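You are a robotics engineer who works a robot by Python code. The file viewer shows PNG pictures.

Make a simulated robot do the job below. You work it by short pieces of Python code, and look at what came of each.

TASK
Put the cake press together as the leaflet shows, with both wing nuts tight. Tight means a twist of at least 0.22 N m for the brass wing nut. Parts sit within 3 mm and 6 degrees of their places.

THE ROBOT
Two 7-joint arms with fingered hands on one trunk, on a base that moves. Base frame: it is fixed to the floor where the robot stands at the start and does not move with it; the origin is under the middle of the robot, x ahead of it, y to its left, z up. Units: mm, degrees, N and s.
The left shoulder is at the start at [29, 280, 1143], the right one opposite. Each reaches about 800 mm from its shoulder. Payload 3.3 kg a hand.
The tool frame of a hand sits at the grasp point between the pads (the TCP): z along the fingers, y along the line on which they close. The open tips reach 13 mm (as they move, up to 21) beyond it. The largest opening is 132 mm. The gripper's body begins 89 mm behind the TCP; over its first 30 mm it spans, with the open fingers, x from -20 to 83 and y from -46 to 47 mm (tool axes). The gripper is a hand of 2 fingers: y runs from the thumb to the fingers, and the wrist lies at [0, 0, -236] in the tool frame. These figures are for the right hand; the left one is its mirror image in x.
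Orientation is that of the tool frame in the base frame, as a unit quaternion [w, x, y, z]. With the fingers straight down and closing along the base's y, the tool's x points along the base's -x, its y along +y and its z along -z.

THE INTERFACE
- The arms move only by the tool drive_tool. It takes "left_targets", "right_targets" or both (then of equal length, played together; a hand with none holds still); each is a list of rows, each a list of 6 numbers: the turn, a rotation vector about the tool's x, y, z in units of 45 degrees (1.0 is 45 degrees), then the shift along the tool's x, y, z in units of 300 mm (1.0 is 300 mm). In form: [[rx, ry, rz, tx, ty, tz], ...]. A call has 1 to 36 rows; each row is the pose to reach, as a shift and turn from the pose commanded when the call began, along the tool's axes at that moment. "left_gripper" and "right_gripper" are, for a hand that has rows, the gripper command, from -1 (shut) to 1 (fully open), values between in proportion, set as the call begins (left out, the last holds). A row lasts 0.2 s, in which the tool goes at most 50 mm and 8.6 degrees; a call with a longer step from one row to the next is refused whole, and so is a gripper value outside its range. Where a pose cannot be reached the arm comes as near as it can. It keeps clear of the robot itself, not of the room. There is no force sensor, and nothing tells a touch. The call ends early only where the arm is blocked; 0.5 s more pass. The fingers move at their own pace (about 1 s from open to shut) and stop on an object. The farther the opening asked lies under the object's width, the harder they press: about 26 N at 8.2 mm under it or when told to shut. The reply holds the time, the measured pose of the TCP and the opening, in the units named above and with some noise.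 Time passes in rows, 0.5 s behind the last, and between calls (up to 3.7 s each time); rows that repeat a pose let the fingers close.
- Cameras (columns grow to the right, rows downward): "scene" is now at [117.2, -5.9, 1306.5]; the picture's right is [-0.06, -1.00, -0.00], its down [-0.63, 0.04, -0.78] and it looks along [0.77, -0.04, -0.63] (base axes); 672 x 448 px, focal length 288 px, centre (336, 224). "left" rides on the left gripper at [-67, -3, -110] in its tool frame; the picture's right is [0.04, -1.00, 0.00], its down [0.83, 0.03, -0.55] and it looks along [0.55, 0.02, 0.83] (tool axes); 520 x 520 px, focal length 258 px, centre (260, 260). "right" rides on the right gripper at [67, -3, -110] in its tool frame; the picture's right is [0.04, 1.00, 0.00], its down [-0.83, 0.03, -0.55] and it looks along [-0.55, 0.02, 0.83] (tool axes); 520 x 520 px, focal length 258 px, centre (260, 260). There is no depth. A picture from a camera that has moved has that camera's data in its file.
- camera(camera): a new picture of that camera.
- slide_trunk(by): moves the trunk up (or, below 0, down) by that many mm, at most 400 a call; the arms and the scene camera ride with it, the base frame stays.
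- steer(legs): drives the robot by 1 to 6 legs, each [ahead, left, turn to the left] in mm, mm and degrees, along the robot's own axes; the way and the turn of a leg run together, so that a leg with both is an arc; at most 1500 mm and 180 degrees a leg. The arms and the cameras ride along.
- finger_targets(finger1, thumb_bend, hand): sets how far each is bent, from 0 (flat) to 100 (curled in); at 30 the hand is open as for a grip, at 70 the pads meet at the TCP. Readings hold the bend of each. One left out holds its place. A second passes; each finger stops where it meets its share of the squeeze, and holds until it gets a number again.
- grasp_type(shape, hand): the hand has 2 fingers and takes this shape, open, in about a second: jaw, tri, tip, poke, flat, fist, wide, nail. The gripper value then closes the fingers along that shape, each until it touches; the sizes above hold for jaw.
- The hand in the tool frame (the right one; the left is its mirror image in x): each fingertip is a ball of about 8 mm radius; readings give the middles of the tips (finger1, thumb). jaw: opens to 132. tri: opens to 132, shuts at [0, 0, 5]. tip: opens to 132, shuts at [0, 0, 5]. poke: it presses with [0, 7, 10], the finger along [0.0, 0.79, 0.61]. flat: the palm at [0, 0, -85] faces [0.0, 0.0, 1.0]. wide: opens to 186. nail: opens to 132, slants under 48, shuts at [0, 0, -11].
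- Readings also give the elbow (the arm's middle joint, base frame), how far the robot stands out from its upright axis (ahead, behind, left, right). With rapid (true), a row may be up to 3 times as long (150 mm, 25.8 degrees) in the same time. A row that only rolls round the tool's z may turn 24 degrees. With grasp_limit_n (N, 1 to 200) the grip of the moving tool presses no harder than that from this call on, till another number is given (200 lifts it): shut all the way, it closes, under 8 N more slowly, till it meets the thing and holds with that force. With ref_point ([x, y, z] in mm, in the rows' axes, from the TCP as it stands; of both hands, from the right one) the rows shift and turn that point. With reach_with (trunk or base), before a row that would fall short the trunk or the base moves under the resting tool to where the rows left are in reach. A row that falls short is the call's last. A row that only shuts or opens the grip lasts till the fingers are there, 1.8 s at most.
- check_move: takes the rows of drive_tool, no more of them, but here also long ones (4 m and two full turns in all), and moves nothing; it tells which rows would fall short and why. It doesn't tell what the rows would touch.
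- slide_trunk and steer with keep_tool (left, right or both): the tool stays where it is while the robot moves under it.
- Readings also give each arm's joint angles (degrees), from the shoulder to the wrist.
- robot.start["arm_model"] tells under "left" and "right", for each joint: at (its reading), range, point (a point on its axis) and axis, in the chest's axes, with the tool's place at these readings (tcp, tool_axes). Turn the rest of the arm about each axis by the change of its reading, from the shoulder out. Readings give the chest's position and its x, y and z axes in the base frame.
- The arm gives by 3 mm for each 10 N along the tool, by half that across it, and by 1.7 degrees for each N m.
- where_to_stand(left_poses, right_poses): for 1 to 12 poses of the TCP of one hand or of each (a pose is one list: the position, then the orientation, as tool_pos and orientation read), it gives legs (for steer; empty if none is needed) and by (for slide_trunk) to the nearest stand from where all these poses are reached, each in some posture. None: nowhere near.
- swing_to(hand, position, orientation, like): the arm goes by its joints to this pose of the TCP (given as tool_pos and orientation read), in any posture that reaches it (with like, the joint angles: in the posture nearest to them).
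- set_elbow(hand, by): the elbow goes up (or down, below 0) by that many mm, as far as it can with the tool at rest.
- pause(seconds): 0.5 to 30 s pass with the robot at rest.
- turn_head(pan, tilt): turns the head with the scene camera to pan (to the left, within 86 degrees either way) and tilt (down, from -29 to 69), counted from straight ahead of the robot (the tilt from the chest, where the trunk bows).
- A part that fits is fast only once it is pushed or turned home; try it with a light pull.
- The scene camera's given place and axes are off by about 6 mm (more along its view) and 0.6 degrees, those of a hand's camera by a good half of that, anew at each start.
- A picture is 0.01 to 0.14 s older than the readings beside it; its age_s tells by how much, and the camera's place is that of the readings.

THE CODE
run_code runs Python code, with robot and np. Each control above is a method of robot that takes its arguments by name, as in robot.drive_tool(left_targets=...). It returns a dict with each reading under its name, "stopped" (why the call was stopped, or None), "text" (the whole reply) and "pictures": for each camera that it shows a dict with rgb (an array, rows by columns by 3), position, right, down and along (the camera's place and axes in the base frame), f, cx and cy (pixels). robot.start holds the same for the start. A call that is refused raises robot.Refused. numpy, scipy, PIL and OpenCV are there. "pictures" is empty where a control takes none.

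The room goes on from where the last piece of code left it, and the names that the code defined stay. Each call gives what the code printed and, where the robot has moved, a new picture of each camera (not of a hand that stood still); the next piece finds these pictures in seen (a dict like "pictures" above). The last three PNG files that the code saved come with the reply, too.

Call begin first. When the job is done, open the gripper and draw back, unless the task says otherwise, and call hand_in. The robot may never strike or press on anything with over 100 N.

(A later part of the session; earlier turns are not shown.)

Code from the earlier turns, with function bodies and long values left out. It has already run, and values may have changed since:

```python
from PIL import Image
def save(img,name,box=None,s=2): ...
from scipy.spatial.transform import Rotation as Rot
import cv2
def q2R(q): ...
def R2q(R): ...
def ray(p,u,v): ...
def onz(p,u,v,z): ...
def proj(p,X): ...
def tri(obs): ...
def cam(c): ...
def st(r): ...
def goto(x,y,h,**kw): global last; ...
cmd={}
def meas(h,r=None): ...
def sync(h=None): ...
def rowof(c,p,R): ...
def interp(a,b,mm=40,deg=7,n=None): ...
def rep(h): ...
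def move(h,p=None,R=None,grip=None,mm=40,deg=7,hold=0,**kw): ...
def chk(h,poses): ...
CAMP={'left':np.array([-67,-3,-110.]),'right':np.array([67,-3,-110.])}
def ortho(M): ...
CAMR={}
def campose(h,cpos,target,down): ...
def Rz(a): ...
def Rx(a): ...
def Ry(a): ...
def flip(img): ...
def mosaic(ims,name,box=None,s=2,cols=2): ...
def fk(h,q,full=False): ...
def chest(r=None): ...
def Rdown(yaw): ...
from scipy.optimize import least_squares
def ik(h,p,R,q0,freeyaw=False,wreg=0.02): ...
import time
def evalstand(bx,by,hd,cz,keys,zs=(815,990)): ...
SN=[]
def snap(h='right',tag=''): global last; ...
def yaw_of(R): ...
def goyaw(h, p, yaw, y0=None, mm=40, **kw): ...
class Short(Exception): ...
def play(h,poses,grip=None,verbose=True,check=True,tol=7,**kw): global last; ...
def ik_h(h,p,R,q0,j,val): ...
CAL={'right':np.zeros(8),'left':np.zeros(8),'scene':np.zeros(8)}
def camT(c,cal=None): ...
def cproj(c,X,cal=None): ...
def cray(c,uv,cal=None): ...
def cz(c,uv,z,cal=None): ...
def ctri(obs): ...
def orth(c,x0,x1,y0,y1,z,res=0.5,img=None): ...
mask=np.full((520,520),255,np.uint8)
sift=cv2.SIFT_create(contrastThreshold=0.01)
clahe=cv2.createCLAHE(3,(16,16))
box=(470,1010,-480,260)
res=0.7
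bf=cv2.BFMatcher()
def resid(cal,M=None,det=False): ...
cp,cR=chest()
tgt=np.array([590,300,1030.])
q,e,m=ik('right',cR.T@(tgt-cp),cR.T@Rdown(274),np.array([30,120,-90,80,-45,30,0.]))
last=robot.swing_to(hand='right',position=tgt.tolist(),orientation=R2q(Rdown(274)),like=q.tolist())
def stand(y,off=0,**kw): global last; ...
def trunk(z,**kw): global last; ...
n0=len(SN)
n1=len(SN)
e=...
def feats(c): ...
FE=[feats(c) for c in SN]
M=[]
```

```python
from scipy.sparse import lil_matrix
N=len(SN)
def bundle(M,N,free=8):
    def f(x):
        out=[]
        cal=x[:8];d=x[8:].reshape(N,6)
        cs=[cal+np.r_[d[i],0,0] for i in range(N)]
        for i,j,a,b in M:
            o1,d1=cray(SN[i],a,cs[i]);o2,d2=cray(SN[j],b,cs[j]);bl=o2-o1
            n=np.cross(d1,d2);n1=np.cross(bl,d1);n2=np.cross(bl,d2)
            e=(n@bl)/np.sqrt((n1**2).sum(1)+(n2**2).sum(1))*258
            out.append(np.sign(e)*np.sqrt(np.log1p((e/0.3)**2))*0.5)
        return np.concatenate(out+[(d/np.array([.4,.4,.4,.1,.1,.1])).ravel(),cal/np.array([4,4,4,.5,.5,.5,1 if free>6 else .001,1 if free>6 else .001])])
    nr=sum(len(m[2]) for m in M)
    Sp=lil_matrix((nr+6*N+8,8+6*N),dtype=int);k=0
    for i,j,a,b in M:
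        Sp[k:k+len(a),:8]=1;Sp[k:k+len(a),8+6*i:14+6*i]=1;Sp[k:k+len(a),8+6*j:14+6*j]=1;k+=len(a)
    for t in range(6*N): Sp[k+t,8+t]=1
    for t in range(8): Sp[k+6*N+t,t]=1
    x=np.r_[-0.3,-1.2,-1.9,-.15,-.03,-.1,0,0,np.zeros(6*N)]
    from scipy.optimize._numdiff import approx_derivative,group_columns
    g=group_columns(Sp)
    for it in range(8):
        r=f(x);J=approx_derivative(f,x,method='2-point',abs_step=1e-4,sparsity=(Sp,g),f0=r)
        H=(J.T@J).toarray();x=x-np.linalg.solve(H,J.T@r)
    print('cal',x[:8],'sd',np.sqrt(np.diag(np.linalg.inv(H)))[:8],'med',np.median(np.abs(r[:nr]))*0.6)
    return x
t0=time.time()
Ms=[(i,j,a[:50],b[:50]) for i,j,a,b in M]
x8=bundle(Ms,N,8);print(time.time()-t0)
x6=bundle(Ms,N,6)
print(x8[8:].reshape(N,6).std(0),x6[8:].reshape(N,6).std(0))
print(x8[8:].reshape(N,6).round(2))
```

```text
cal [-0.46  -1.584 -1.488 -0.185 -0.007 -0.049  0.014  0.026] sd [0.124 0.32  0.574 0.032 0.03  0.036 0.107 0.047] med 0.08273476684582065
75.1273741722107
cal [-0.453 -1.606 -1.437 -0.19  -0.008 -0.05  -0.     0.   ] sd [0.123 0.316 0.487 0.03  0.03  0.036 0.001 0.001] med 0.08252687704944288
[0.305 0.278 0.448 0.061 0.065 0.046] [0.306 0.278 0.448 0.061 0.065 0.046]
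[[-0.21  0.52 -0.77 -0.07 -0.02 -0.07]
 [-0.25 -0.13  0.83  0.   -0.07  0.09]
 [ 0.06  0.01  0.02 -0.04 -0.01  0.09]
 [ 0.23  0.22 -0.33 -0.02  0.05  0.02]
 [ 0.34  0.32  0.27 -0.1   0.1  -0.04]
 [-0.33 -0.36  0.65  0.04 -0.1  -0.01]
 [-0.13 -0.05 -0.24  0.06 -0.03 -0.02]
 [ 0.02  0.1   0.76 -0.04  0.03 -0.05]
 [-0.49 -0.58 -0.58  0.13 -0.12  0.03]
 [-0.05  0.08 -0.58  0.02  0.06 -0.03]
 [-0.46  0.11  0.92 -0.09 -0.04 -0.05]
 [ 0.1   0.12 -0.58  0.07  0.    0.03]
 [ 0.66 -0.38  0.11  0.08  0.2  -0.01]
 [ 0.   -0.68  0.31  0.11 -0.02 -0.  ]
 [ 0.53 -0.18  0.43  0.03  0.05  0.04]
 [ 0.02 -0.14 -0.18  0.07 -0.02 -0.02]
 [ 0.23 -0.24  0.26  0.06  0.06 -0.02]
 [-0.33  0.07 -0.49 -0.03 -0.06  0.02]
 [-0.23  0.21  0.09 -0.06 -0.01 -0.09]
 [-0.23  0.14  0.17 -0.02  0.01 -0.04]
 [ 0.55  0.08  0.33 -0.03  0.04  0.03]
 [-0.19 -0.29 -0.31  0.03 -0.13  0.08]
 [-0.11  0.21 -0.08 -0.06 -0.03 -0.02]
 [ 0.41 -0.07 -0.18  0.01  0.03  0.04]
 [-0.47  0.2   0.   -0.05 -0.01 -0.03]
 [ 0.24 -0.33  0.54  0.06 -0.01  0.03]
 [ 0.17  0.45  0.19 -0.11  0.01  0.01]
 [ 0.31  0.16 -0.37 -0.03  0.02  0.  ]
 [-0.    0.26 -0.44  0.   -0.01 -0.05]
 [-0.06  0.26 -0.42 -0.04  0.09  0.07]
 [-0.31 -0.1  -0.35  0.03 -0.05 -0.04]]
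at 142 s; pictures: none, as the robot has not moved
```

```python
CAL['right']=np.r_[x6[:6],0,0]
for i in range(N): SN[i]['d']=np.r_[x6[8+6*i:14+6*i],0,0]
def camT(c,cal=None):
    cal=CAL[c['h']]+c.get('d',0) if cal is None else cal
    Rc=ortho(np.stack([c['right'],c['down'],c['along']],1))
    return np.array(c['position'],float)+Rc@cal[:3],Rc@Rot.from_rotvec(np.radians(cal[3:6])).as_matrix(),c['f']*(1+cal[6]/100),cal[7]/100
e,PP=resid(None,[m for m in M if np.linalg.norm(SN[m[0]]['position']-SN[m[1]]['position'])>80],True)
e=np.concatenate(e);PP=np.concatenate(PP);PP=PP[np.abs(e)<0.4]
for n,sel in dict(table=(PP[:,0]>790)&(PP[:,1]>-80),table2=(PP[:,0]>945),tray=(PP[:,0]>505)&(PP[:,0]<665)&(abs(PP[:,1]+10)<150),base=(PP[:,0]>835)&(PP[:,0]<915)&(abs(PP[:,1]+250)<140),bar=(PP[:,0]>675)&(PP[:,0]<700)&(abs(PP[:,1]-20)<120)).items():
    h,b=np.histogram(PP[sel,2],np.arange(790,840,0.5));k=np.argsort(-h)[:5];print(n,sel.sum(),[(b[i]+.25,h[i]) for i in k])
def medorth(views,bx,z,res=0.25):
    L_=[]
    for c in views:
        im=orth(c,*bx,z,res).astype(np.float32);m=orth(c,*bx,z,res,img=mask)>250;im[~m]=np.nan;L_.append(im)
    return np.nan_to_num(np.nanmedian(L_,0)).astype(np.uint8)
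def grid(im,bx,res,step=10,name=None):
    im=im.copy();ov=im.copy()
    for x in np.arange(np.ceil(bx[0]/step)*step,bx[1],step):
        v=int(round((x-bx[0])/res));cv2.line(ov,(0,v),(im.shape[1],v),(0,0,255),1);cv2.putText(im,str(int(x)),(2,v-2),0,0.4,(255,0,0),1);cv2.putText(ov,str(int(x)),(2,v-2),0,0.4,(255,0,0),1)
    for y in np.arange(np.ceil(bx[2]/step)*step,bx[3],step):
        u=int(round((y-bx[2])/res));cv2.line(ov,(u,0),(u,im.shape[0]),(0,0,255),1);cv2.putText(im,str(int(y)),(u+2,12),0,0.4,(255,0,0),1);cv2.putText(ov,str(int(y)),(u+2,12),0,0.4,(255,0,0),1)
    im=cv2.addWeighted(im,.75,ov,.25,0)
    if name: Image.fromarray(im).save(name)
    return im
bx=(810,950,-420,-80)
import warnings;warnings.filterwarnings('ignore')
grid(medorth(SN[:9],bx,811,0.2),bx,0.2,20,'a.png')
bx=(480,790,-200,190)
grid(medorth(SN[16:31],bx,805,0.3),bx,0.3,20,'b.png');
```

```text
table 1512 [(np.float64(790.25), np.int64(0)), (np.float64(790.75), np.int64(0)), (np.float64(791.25), np.int64(0)), (np.float64(791.75), np.int64(0)), (np.float64(792.25), np.int64(0))]
table2 1839 [(np.float64(790.25), np.int64(0)), (np.float64(790.75), np.int64(0)), (np.float64(791.25), np.int64(0)), (np.float64(791.75), np.int64(0)), (np.float64(792.25), np.int64(0))]
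tray 5801 [(np.float64(791.75), np.int64(1941)), (np.float64(791.25), np.int64(1865)), (np.float64(792.25), np.int64(600)), (np.float64(790.75), np.int64(549)), (np.float64(792.75), np.int64(193))]
base 36 [(np.float64(798.25), np.int64(5)), (np.float64(796.25), np.int64(3)), (np.float64(799.25), np.int64(3)), (np.float64(794.25), np.int64(3)), (np.float64(796.75), np.int64(2))]
bar 329 [(np.float64(805.25), np.int64(110)), (np.float64(805.75), np.int64(102)), (np.float64(804.75), np.int64(43)), (np.float64(806.25), np.int64(38)), (np.float64(806.75), np.int64(10))]
at 142 s; pictures: a.png, b.png
```

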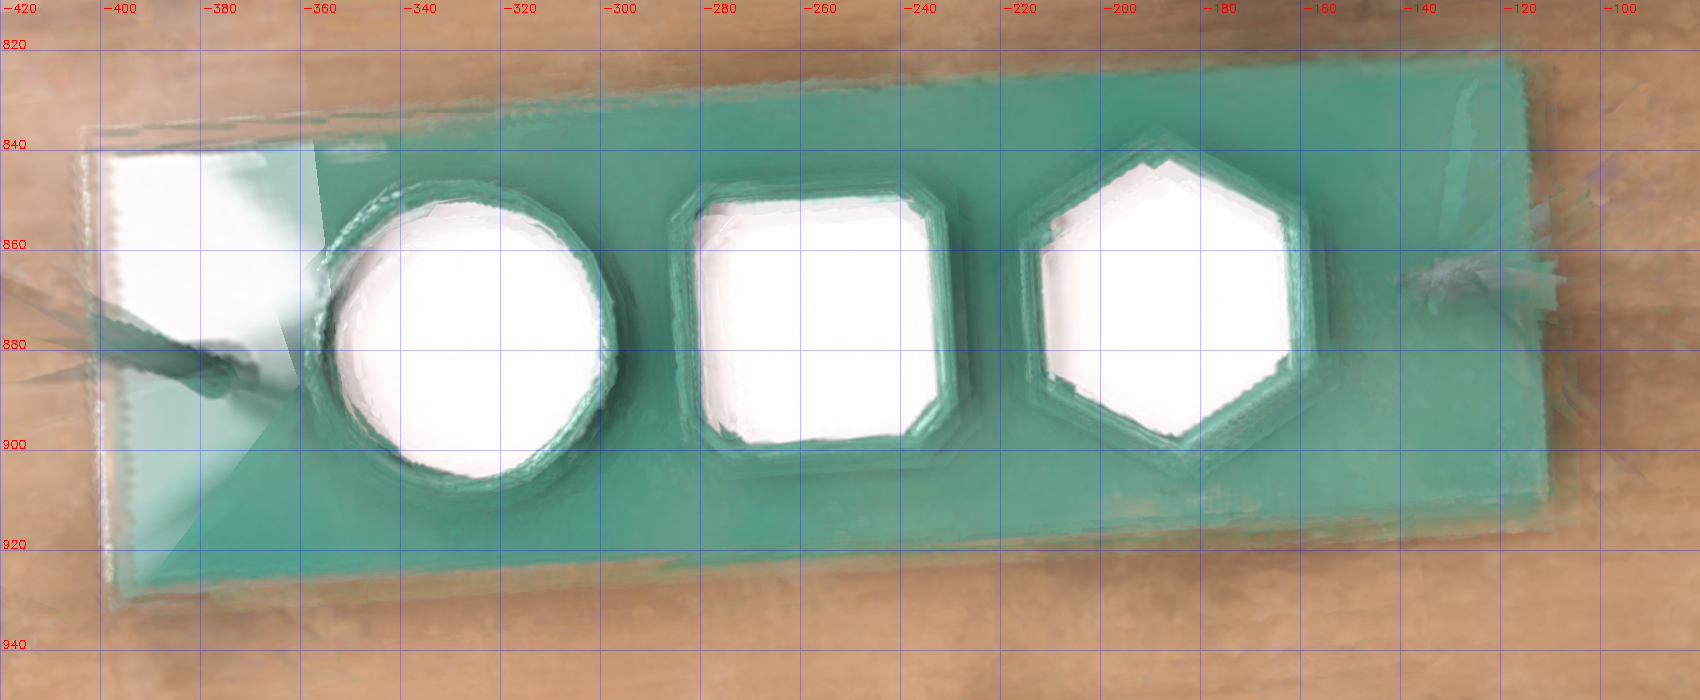

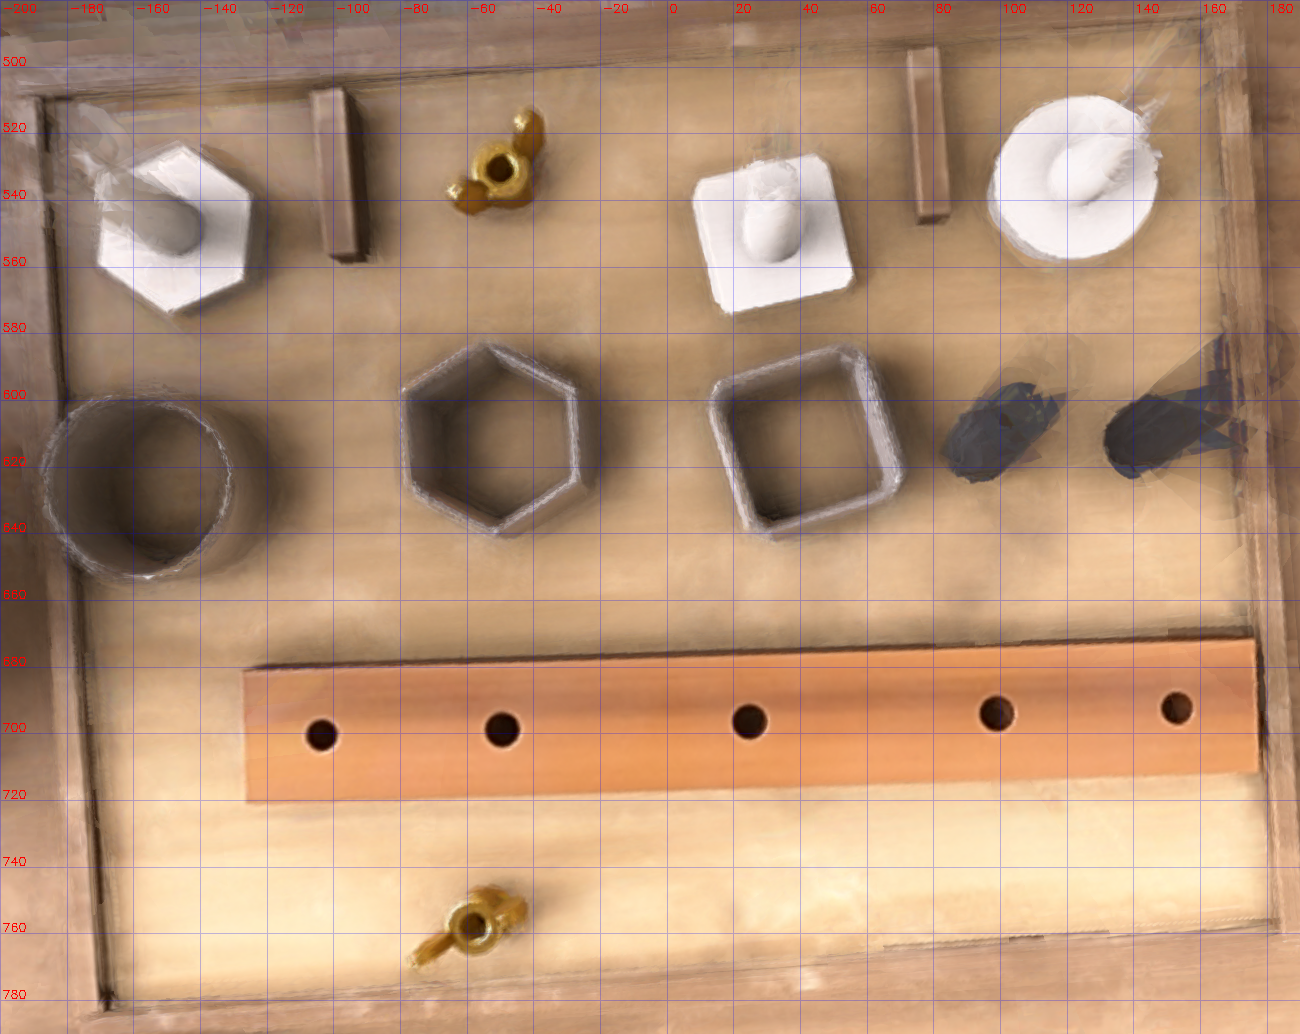

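```python
for n,sel in dict(table=(PP[:,0]>790)&(PP[:,1]>-80),table2=(PP[:,0]>945)).items():
    h,b=np.histogram(PP[sel,2],np.arange(770,840,0.5));k=np.argsort(-h)[:3];print(n,[(float(b[i]+.25),int(h[i])) for i in k])
def sweep(views,bx,zs,res=0.4):
    out=[]
    for z in zs:
        L_=[]
        for c in views:
            g=cv2.cvtColor(orth(c,*bx,z,res),cv2.COLOR_RGB2GRAY).astype(np.float32);m=orth(c,*bx,z,res,img=mask)>250
            if m.mean()<0.98: continue
            g=cv2.GaussianBlur(g,(0,0),1);gm=np.hypot(cv2.Sobel(g,-1,1,0),cv2.Sobel(g,-1,0,1));gm=np.sqrt(gm);gm-=gm.mean();L_.append(gm/np.linalg.norm(gm))
        out.append(np.linalg.norm(np.mean(L_,0)))
    out=np.array(out);k=np.argsort(-out)[:3];return [(float(zs[i]),round(float(out[i]),3)) for i in k]
BV=SN[:9];TV=SN[16:31]
zs=np.arange(785,830,0.5)
print('base corner',sweep(BV,(900,925,-120,-95),zs),sweep(BV,(810,835,-125,-100),zs))
print('sq socket',sweep(BV,(838,912,-292,-222),zs))
print('hex socket',sweep(BV,(830,910,-222,-148),zs))
print('hex ring',sweep(TV,(575,648,-88,-18),zs),'sq ring',sweep(TV,(578,648,5,75),zs),'rd ring',sweep(TV,(590,660,-190,-120),zs))
print('pl hex',sweep(TV,(518,580,-180,-118),zs),'pl sq',sweep(TV,(520,580,0,62),zs))
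save(SN[5]['rgb'],'a.png',(100,60,400,200),6)
mosaic([SN[7]['rgb'][0:320,200:380],SN[3]['rgb'][0:330,170:350][:320]],'b.png',None,4)
```

```text
table [(781.75, 506), (781.25, 452), (782.25, 232)]
table2 [(781.75, 731), (781.25, 583), (782.25, 243)]
base corner [(792.0, 0.713), (792.5, 0.713), (791.5, 0.712)] [(794.0, 0.81), (793.5, 0.808), (794.5, 0.806)]
sq socket [(796.0, 0.911), (795.5, 0.91), (796.5, 0.908)]
hex socket [(796.0, 0.918), (796.5, 0.916), (795.5, 0.916)]
hex ring [(813.0, 0.882), (812.5, 0.877), (813.5, 0.874)] sq ring [(813.0, 0.834), (812.5, 0.832), (813.5, 0.826)] rd ring [(813.0, 0.884), (812.5, 0.879), (813.5, 0.877)]
pl hex [(800.0, 0.788), (800.5, 0.787), (799.5, 0.779)] pl sq [(800.0, 0.795), (800.5, 0.794), (799.5, 0.783)]
at 142 s; pictures: a.png, b.png
```

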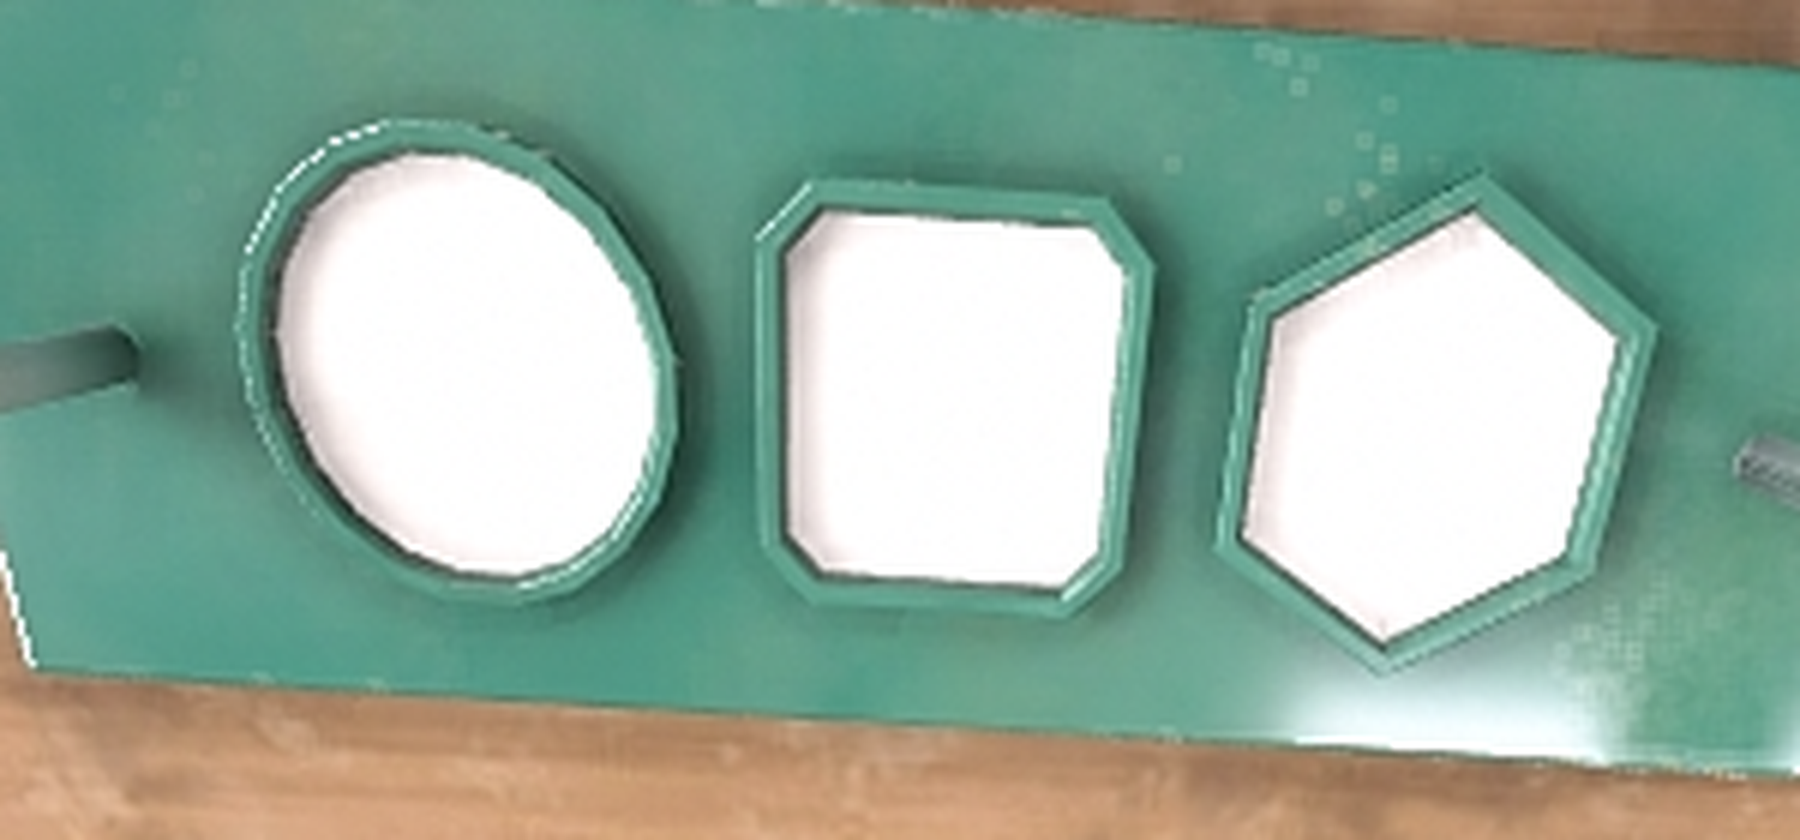

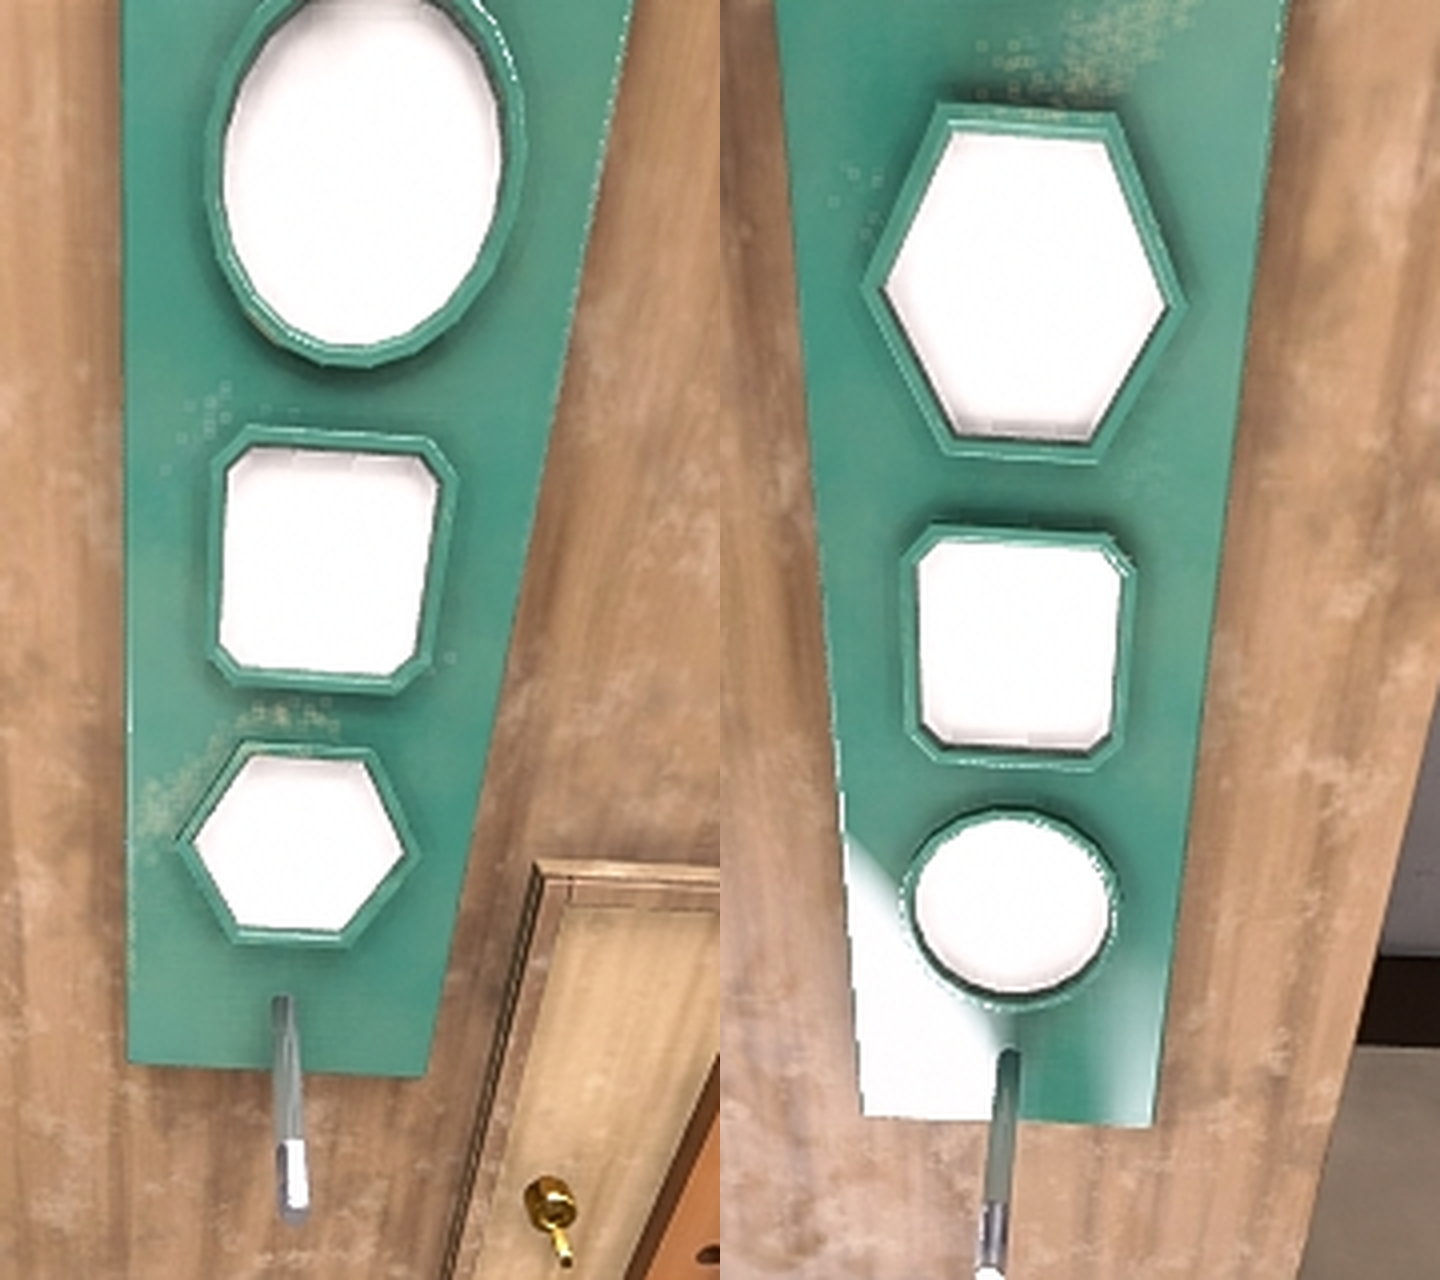

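```python
zs=np.arange(815,910,1.0)
print('sleeves',sweep(TV,(598,628,78,108),zs),sweep(TV,(598,628,122,152),zs))
print('stems',sweep(TV,(540,560,20,42),zs),sweep(TV,(540,560,-156,-136),zs),sweep(TV,(524,544,110,130),zs))
print('posts',sweep(BV,(858,876,-135,-115),zs),sweep(BV,(875,893,-392,-372),zs))
bx=(810,950,-420,-80)
grid(medorth(BV,bx,796.5,0.2),bx,0.2,10,'a.png')
bx=(575,665,-195,80)
a=grid(medorth(TV,bx,813.2,0.16),bx,0.16,10)
bx=(495,585,-195,80)
b=grid(medorth(TV,bx,799.8,0.16),bx,0.16,10)
Image.fromarray(np.vstack([b,a])).save('b.png')
mosaic([SN[26]['rgb'][60:240,30:300],SN[25]['rgb'][280:460,110:380]],'c.png',None,3.4)
```

```text
sleeves [(849.0, 0.747), (850.0, 0.719), (848.0, 0.697)] [(849.0, 0.648), (850.0, 0.63), (904.0, 0.615)]
stems [(835.0, 0.629), (836.0, 0.626), (834.0, 0.598)] [(874.0, 0.675), (836.0, 0.675), (835.0, 0.669)] [(835.0, 0.763), (836.0, 0.751), (834.0, 0.736)]
posts [(890.0, 0.66), (891.0, 0.655), (885.0, 0.653)] [(869.0, 0.728), (870.0, 0.728), (868.0, 0.726)]
at 142 s; pictures: a.png, b.png, c.png
```

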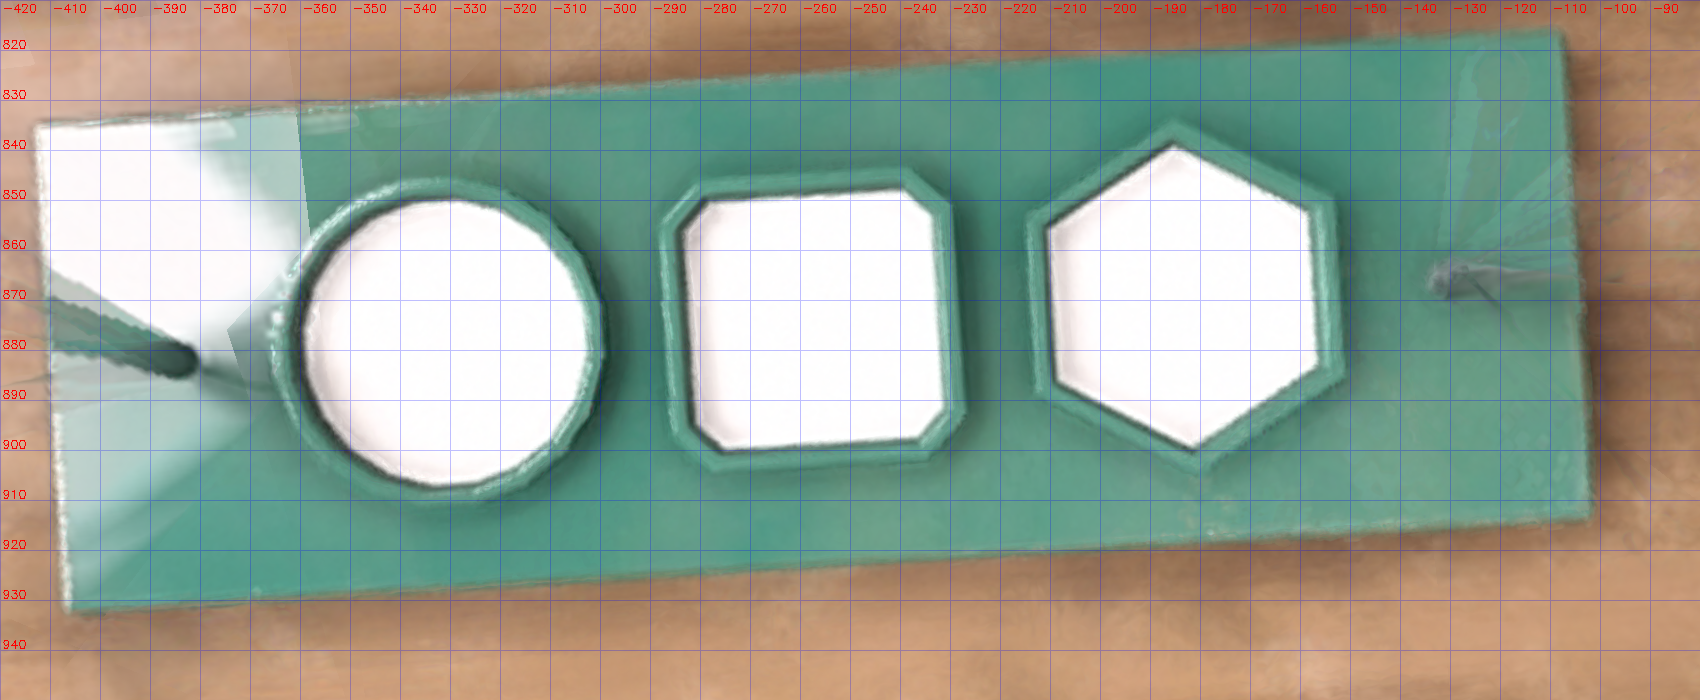

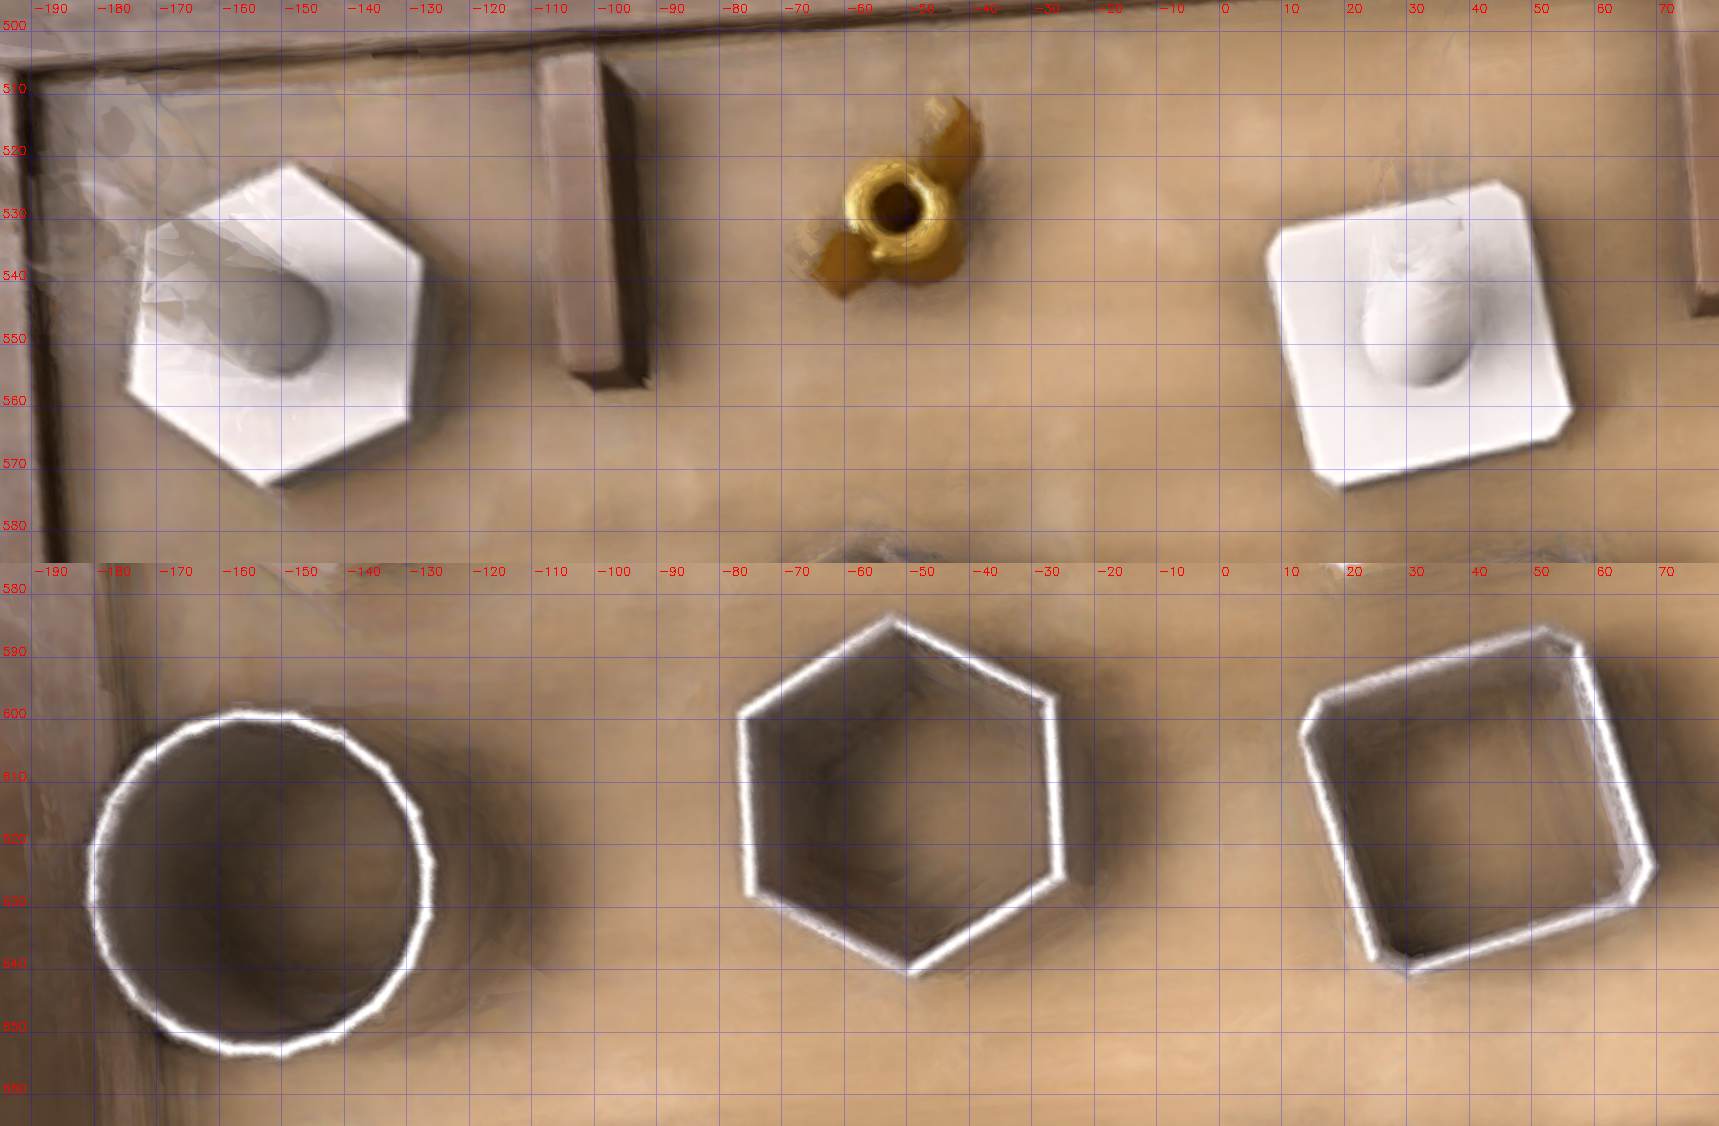

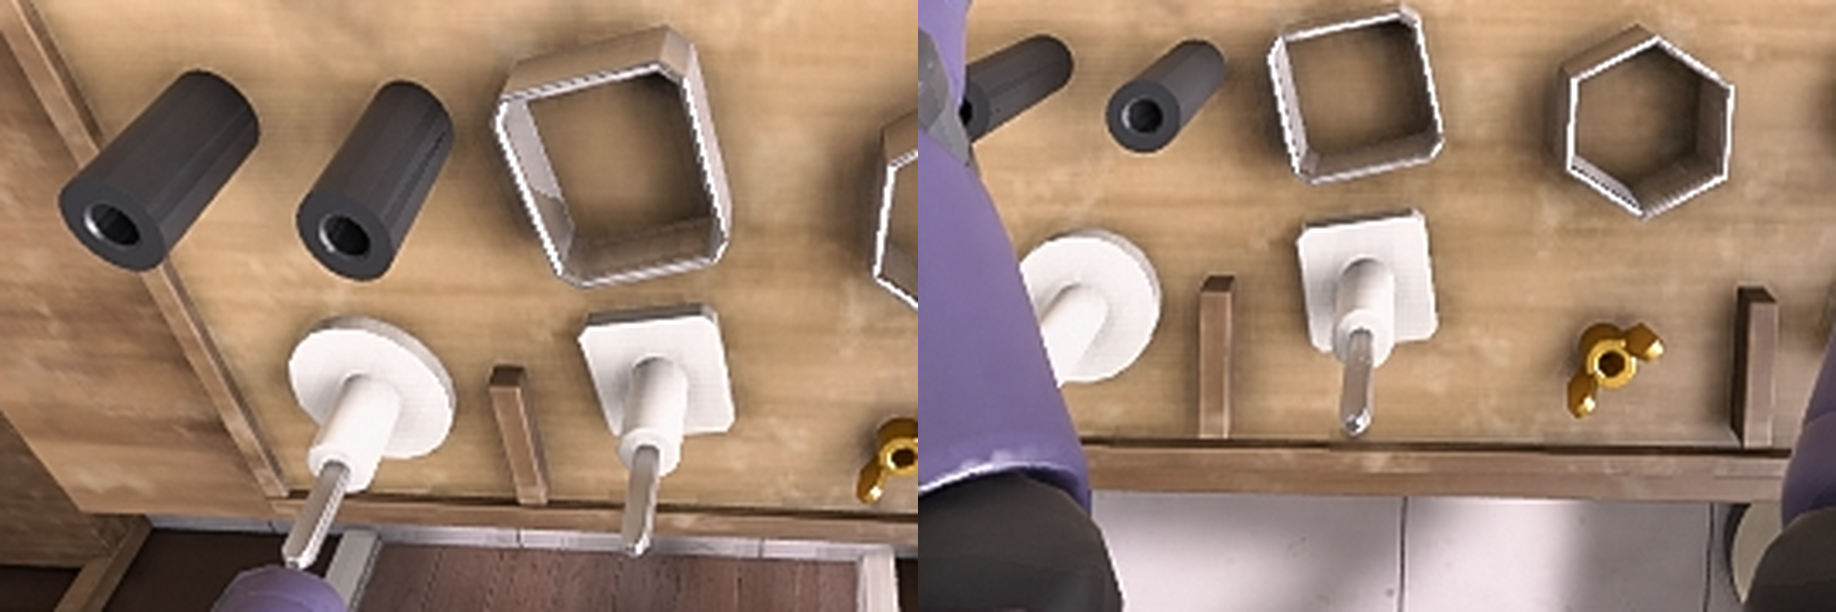

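```python
def grip(h,w,n=3,**kw):
    g=-1 if w<=0 else w/66-1
    r=play(h,[cmd[h]]*n,grip=g,check=False,verbose=False,**kw); print(h,'width',r[h+'_width'],r[h+'_fingertips'],r[h+'_bend']); return r
last=robot.turn_head(pan=35,tilt=35); sync()
ims=[]
def toolview(c,h,y=(-90,90),z=(-130,25),res=0.35):
    p,R=meas(h);ys=np.arange(*y,res);zs=np.arange(*z,res)
    X=p+zs[:,None,None]*R[:,2]+ys[None,:,None]*R[:,1]
    uv=cproj(c,X).astype(np.float32);im=cv2.remap(c['rgb'],uv[...,0],uv[...,1],cv2.INTER_CUBIC)
    return grid(im,(z[0],z[1],y[0],y[1]),res,20)
def shot(h):
    c=dict(cam(h));c['h']=h;return c
for w in (66,30,0):
    grip('left',w); ims.append(toolview(shot('scene'),'left'))
last=robot.grasp_type(shape='tip',hand='left')
for w in (66,30,0):
    grip('left',w); ims.append(toolview(shot('scene'),'left'))
mosaic(ims,'a.png',None,1,3)
last=robot.grasp_type(shape='jaw',hand='left')
```

```text
left width 65.7 [[-0.3, 40.5, 5.3], [-0.1, -41.5, 4.8]] [50.0, 50.0]
left width 30.9 [[0.1, 23.2, 5.2], [-0.3, -23.7, 4.1]] [61.0, 61.0]
left width 0.0 [[0.5, 4.5, 5.4], [-0.1, -5.7, 4.2]] [71.0, 70.0]
left width 65.9 [[-0.1, 41.1, 4.9], [0.6, -41.9, 5.3]] [50.0, 50.0]
left width 29.8 [[-0.3, 23.4, 5.0], [-0.1, -23.5, 5.0]] [61.0, 61.0]
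left width 0.0 [[-0.5, 5.2, 4.6], [-1.1, -5.0, 4.0]] [71.0, 71.0]
at 158 s; pictures: scene, left, a.png
```

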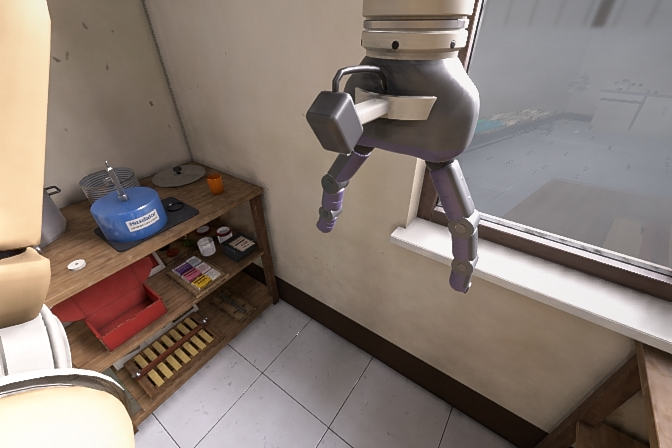

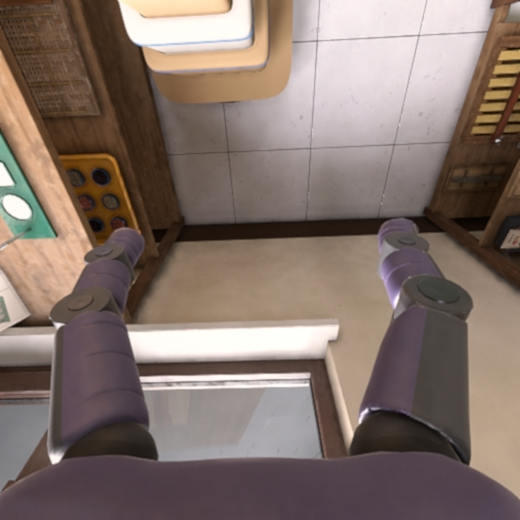

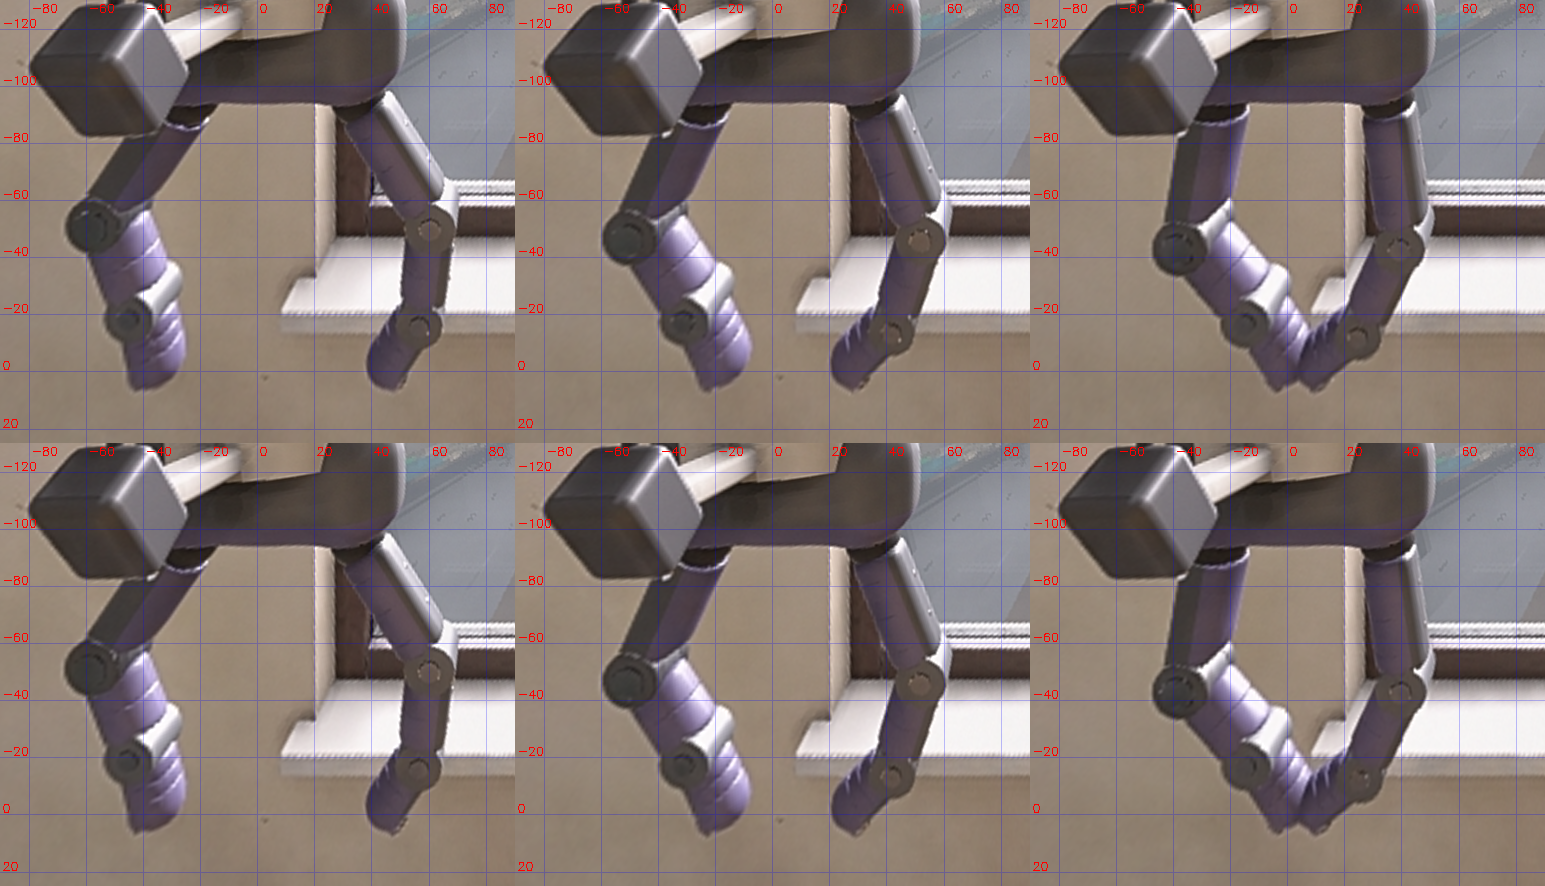

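```python
last=robot.turn_head(pan=-75,tilt=45)
A=[];B=[]
for i in range(6):
    last=robot.pause(seconds=0.5);p,R=meas('right');A.append(np.r_[p,Rot.from_matrix(R@Rdown(274).T).as_rotvec(degrees=True)])
    c=cam('right');B.append(np.r_[c['position'],c['along']])
print(np.array(A));print(np.array(B))
mp=[];mr=[]
for c in SN:
    p,R=c['tool'];mp.append(R.T@(c['position']-p));mr.append(Rot.from_matrix(R.T@ortho(np.stack([c['right'],c['down'],c['along']],1))))
print(np.mean(mp,0),np.std(mp,0))
CAMP['right']=np.mean(mp,0);CAMR['right']=Rot.concatenate(mr).mean().as_matrix()
print(np.std([(r*Rot.from_matrix(CAMR['right']).inv()).as_rotvec(degrees=True) for r in mr],0))
print(robot.camera(camera='right')['text'])
```

```text
[[639.7   -30.    949.9     0.011  -0.324   0.134]
 [639.7   -30.    949.9     0.011  -0.324   0.134]
 [639.6   -30.    949.9     0.011  -0.324   0.134]
 [639.6   -30.    949.9     0.089  -0.24    0.134]
 [639.6   -30.    949.9     0.089  -0.24    0.134]
 [639.6   -30.    949.9     0.089  -0.24    0.134]]
[[ 631.9     35.9   1062.4      0.064   -0.549   -0.833]
 [ 631.9     35.9   1062.4      0.064   -0.549   -0.833]
 [ 631.9     35.9   1062.4      0.064   -0.549   -0.833]
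 [ 631.9     35.9   1062.4      0.064   -0.549   -0.833]
 [ 631.9     35.9   1062.4      0.064   -0.549   -0.833]
 [ 631.9     35.9   1062.4      0.064   -0.549   -0.833]]
[  67.062   -2.72  -110.733] [0.906 1.09  0.833]
[0.07  0.076 0.09 ]
taken
at 164 s; pictures: scene, left
```

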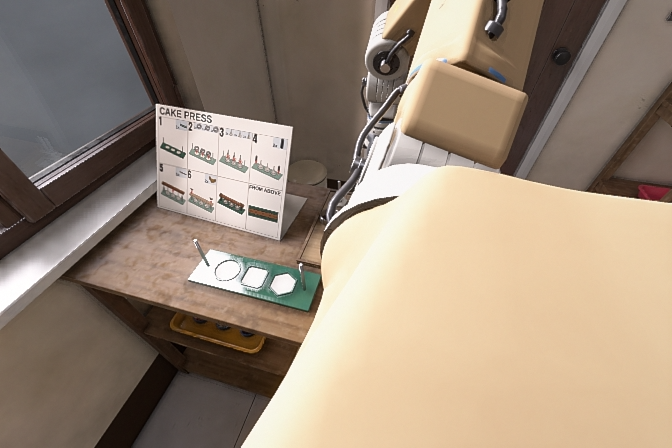

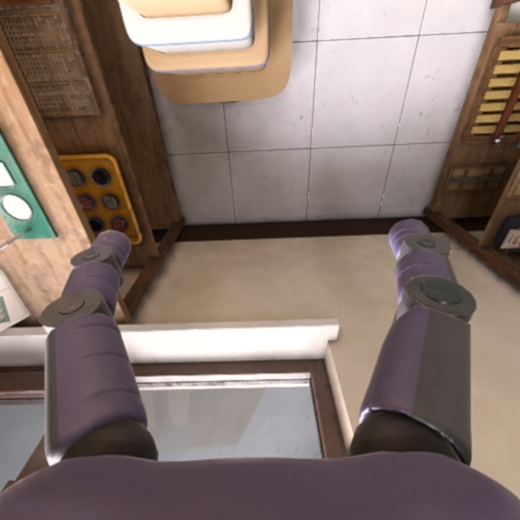

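```python
def intray(P_,m=0):
    q=(P_[:,:2]-np.array([637,-6]))@Rz(3.3)[:2,:2]; return (abs(q[:,0])<135-m)&(abs(q[:,1])<176-m)
def feats2(c,z=787,res=0.6):
    o=c['position'];bx=(max(470,o[0]-330),min(1010,o[0]+330),max(-560,o[1]-330),min(260,o[1]+330))
    g=cv2.cvtColor(orth(c,*bx,z,res),cv2.COLOR_RGB2GRAY);m=orth(c,*bx,z,res,img=c.get('mask',mask))
    kp,de=sift.detectAndCompute(cv2.createCLAHE(3,(max(1,g.shape[1]//64),max(1,g.shape[0]//64))).apply(g),cv2.erode((m>250).astype(np.uint8),np.ones((9,9))))
    xy=np.array([[bx[0]+k.pt[1]*res,bx[2]+k.pt[0]*res,z] for k in kp]);ok=np.linalg.norm(xy-o,axis=1)<380
    return xy[ok],de[ok],cproj(c,xy[ok])
MP=[];MD=[]
for c in SN[:31]:
    xy,de,uv=feats2(c)
    a=cz(c,uv,791.5);b=cz(c,uv,781.7)
    qb=(b[:,:2]-np.array([873.7,-257.5]))@Rz(3.55)[:2,:2]
    ta=intray(a,6); tb=(~intray(b,-25))&~((abs(qb[:,0])<58)&(abs(qb[:,1])<162))&~((b[:,0]<745)&(b[:,1]<-225))&(b[:,0]<960)&(b[:,0]>480)&(b[:,1]<240)
    MP.append(np.vstack([a[ta],b[tb]]));MD.append(np.vstack([de[ta],de[tb]]))
MP=np.vstack(MP);MD=np.vstack(MD)
from scipy.spatial import cKDTree
# keep only points seen alike in at least three views
T_=cKDTree(MP[:,:2]);keep=[]
for i,nb in enumerate(T_.query_ball_point(MP[:,:2],0.6)):
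    nb=[j for j in nb if np.linalg.norm(MD[j]-MD[i])<260]
    if len(nb)>=3: keep.append((i,MP[nb].mean(0)))
MD=MD[[k[0] for k in keep]];MP=np.array([k[1] for k in keep]);T_=cKDTree(MP[:,:2]);print(len(MP))
def locate(c,verbose=True):
    c['d']=np.zeros(8);xy,de,uv=feats2(c);X=[];U=[]
    for i,nb in enumerate(T_.query_ball_point(xy[:,:2],9)):
        if nb:
            dd=np.linalg.norm(MD[nb]-de[i],axis=1);j=dd.argmin()
            if dd[j]<230: X.append(MP[nb[j]]);U.append(uv[i])
    X=np.array(X);U=np.array(U)
    if len(X)<12: print('locate: too few',len(X)); return c
    x=np.zeros(6);sg=np.array([.45,.45,.45,.1,.1,.1])
    for thr in (3,1.5,0.9):
        ok=np.linalg.norm(cproj(c,X,CAL[c['h']]+np.r_[x,0,0])-U,axis=1)<thr
        s=least_squares(lambda x:np.r_[((cproj(c,X[ok],CAL[c['h']]+np.r_[x,0,0])-U[ok])/0.6).ravel(),x/sg],x,loss='soft_l1');x=s.x
    c['d']=np.r_[x,0,0]
    if verbose: print('locate',ok.sum(),'/',len(X),'d',x.round(2))
    return c
def tool_from(c):
    h=c['h'];d=c.get('d',np.zeros(8));o,Rc,_,_=camT(c,d);R=Rc@CAMR[h].T
    return o-R@CAMP[h],R
def look(tag='',fix=True,verbose=True):
    c=locate(snap('right',tag),verbose);p,R=tool_from(c);c['T']=(p,R)
    if verbose: print('  tool',p.round(2),'vs cmd',(p-cmd['right'][0]).round(2),Rot.from_matrix(R@cmd['right'][1].T).as_rotvec(degrees=True).round(2))
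    if fix: cmd['right']=(p,R)
    return c
t0=time.time()
for i in (3,20,27):
    c=dict(SN[i]);print(c['d'][:6].round(2));locate(c)
print(time.time()-t0)
c=look()
```

```text
30172
[ 0.23  0.22 -0.33 -0.02  0.06  0.02]
locate 1025 / 1083 d [ 0.5   0.39 -0.42  0.    0.01  0.01]
[ 0.55  0.09  0.33 -0.03  0.04  0.03]
locate 715 / 882 d [ 0.8   0.13  0.34 -0.03 -0.    0.03]
[ 0.31  0.16 -0.36 -0.03  0.02  0.01]
locate 757 / 983 d [ 0.51  0.04 -0.43 -0.06 -0.   -0.  ]
2.906951904296875
locate 1381 / 1684 d [-0.45 -1.1   0.99  0.01  0.06 -0.04]
  tool [639.3  -30.32 950.17] vs cmd [-0.3  -0.32  0.27] [-0.01  0.06 -0.01]
at 164 s; pictures: none, as the robot has not moved
```

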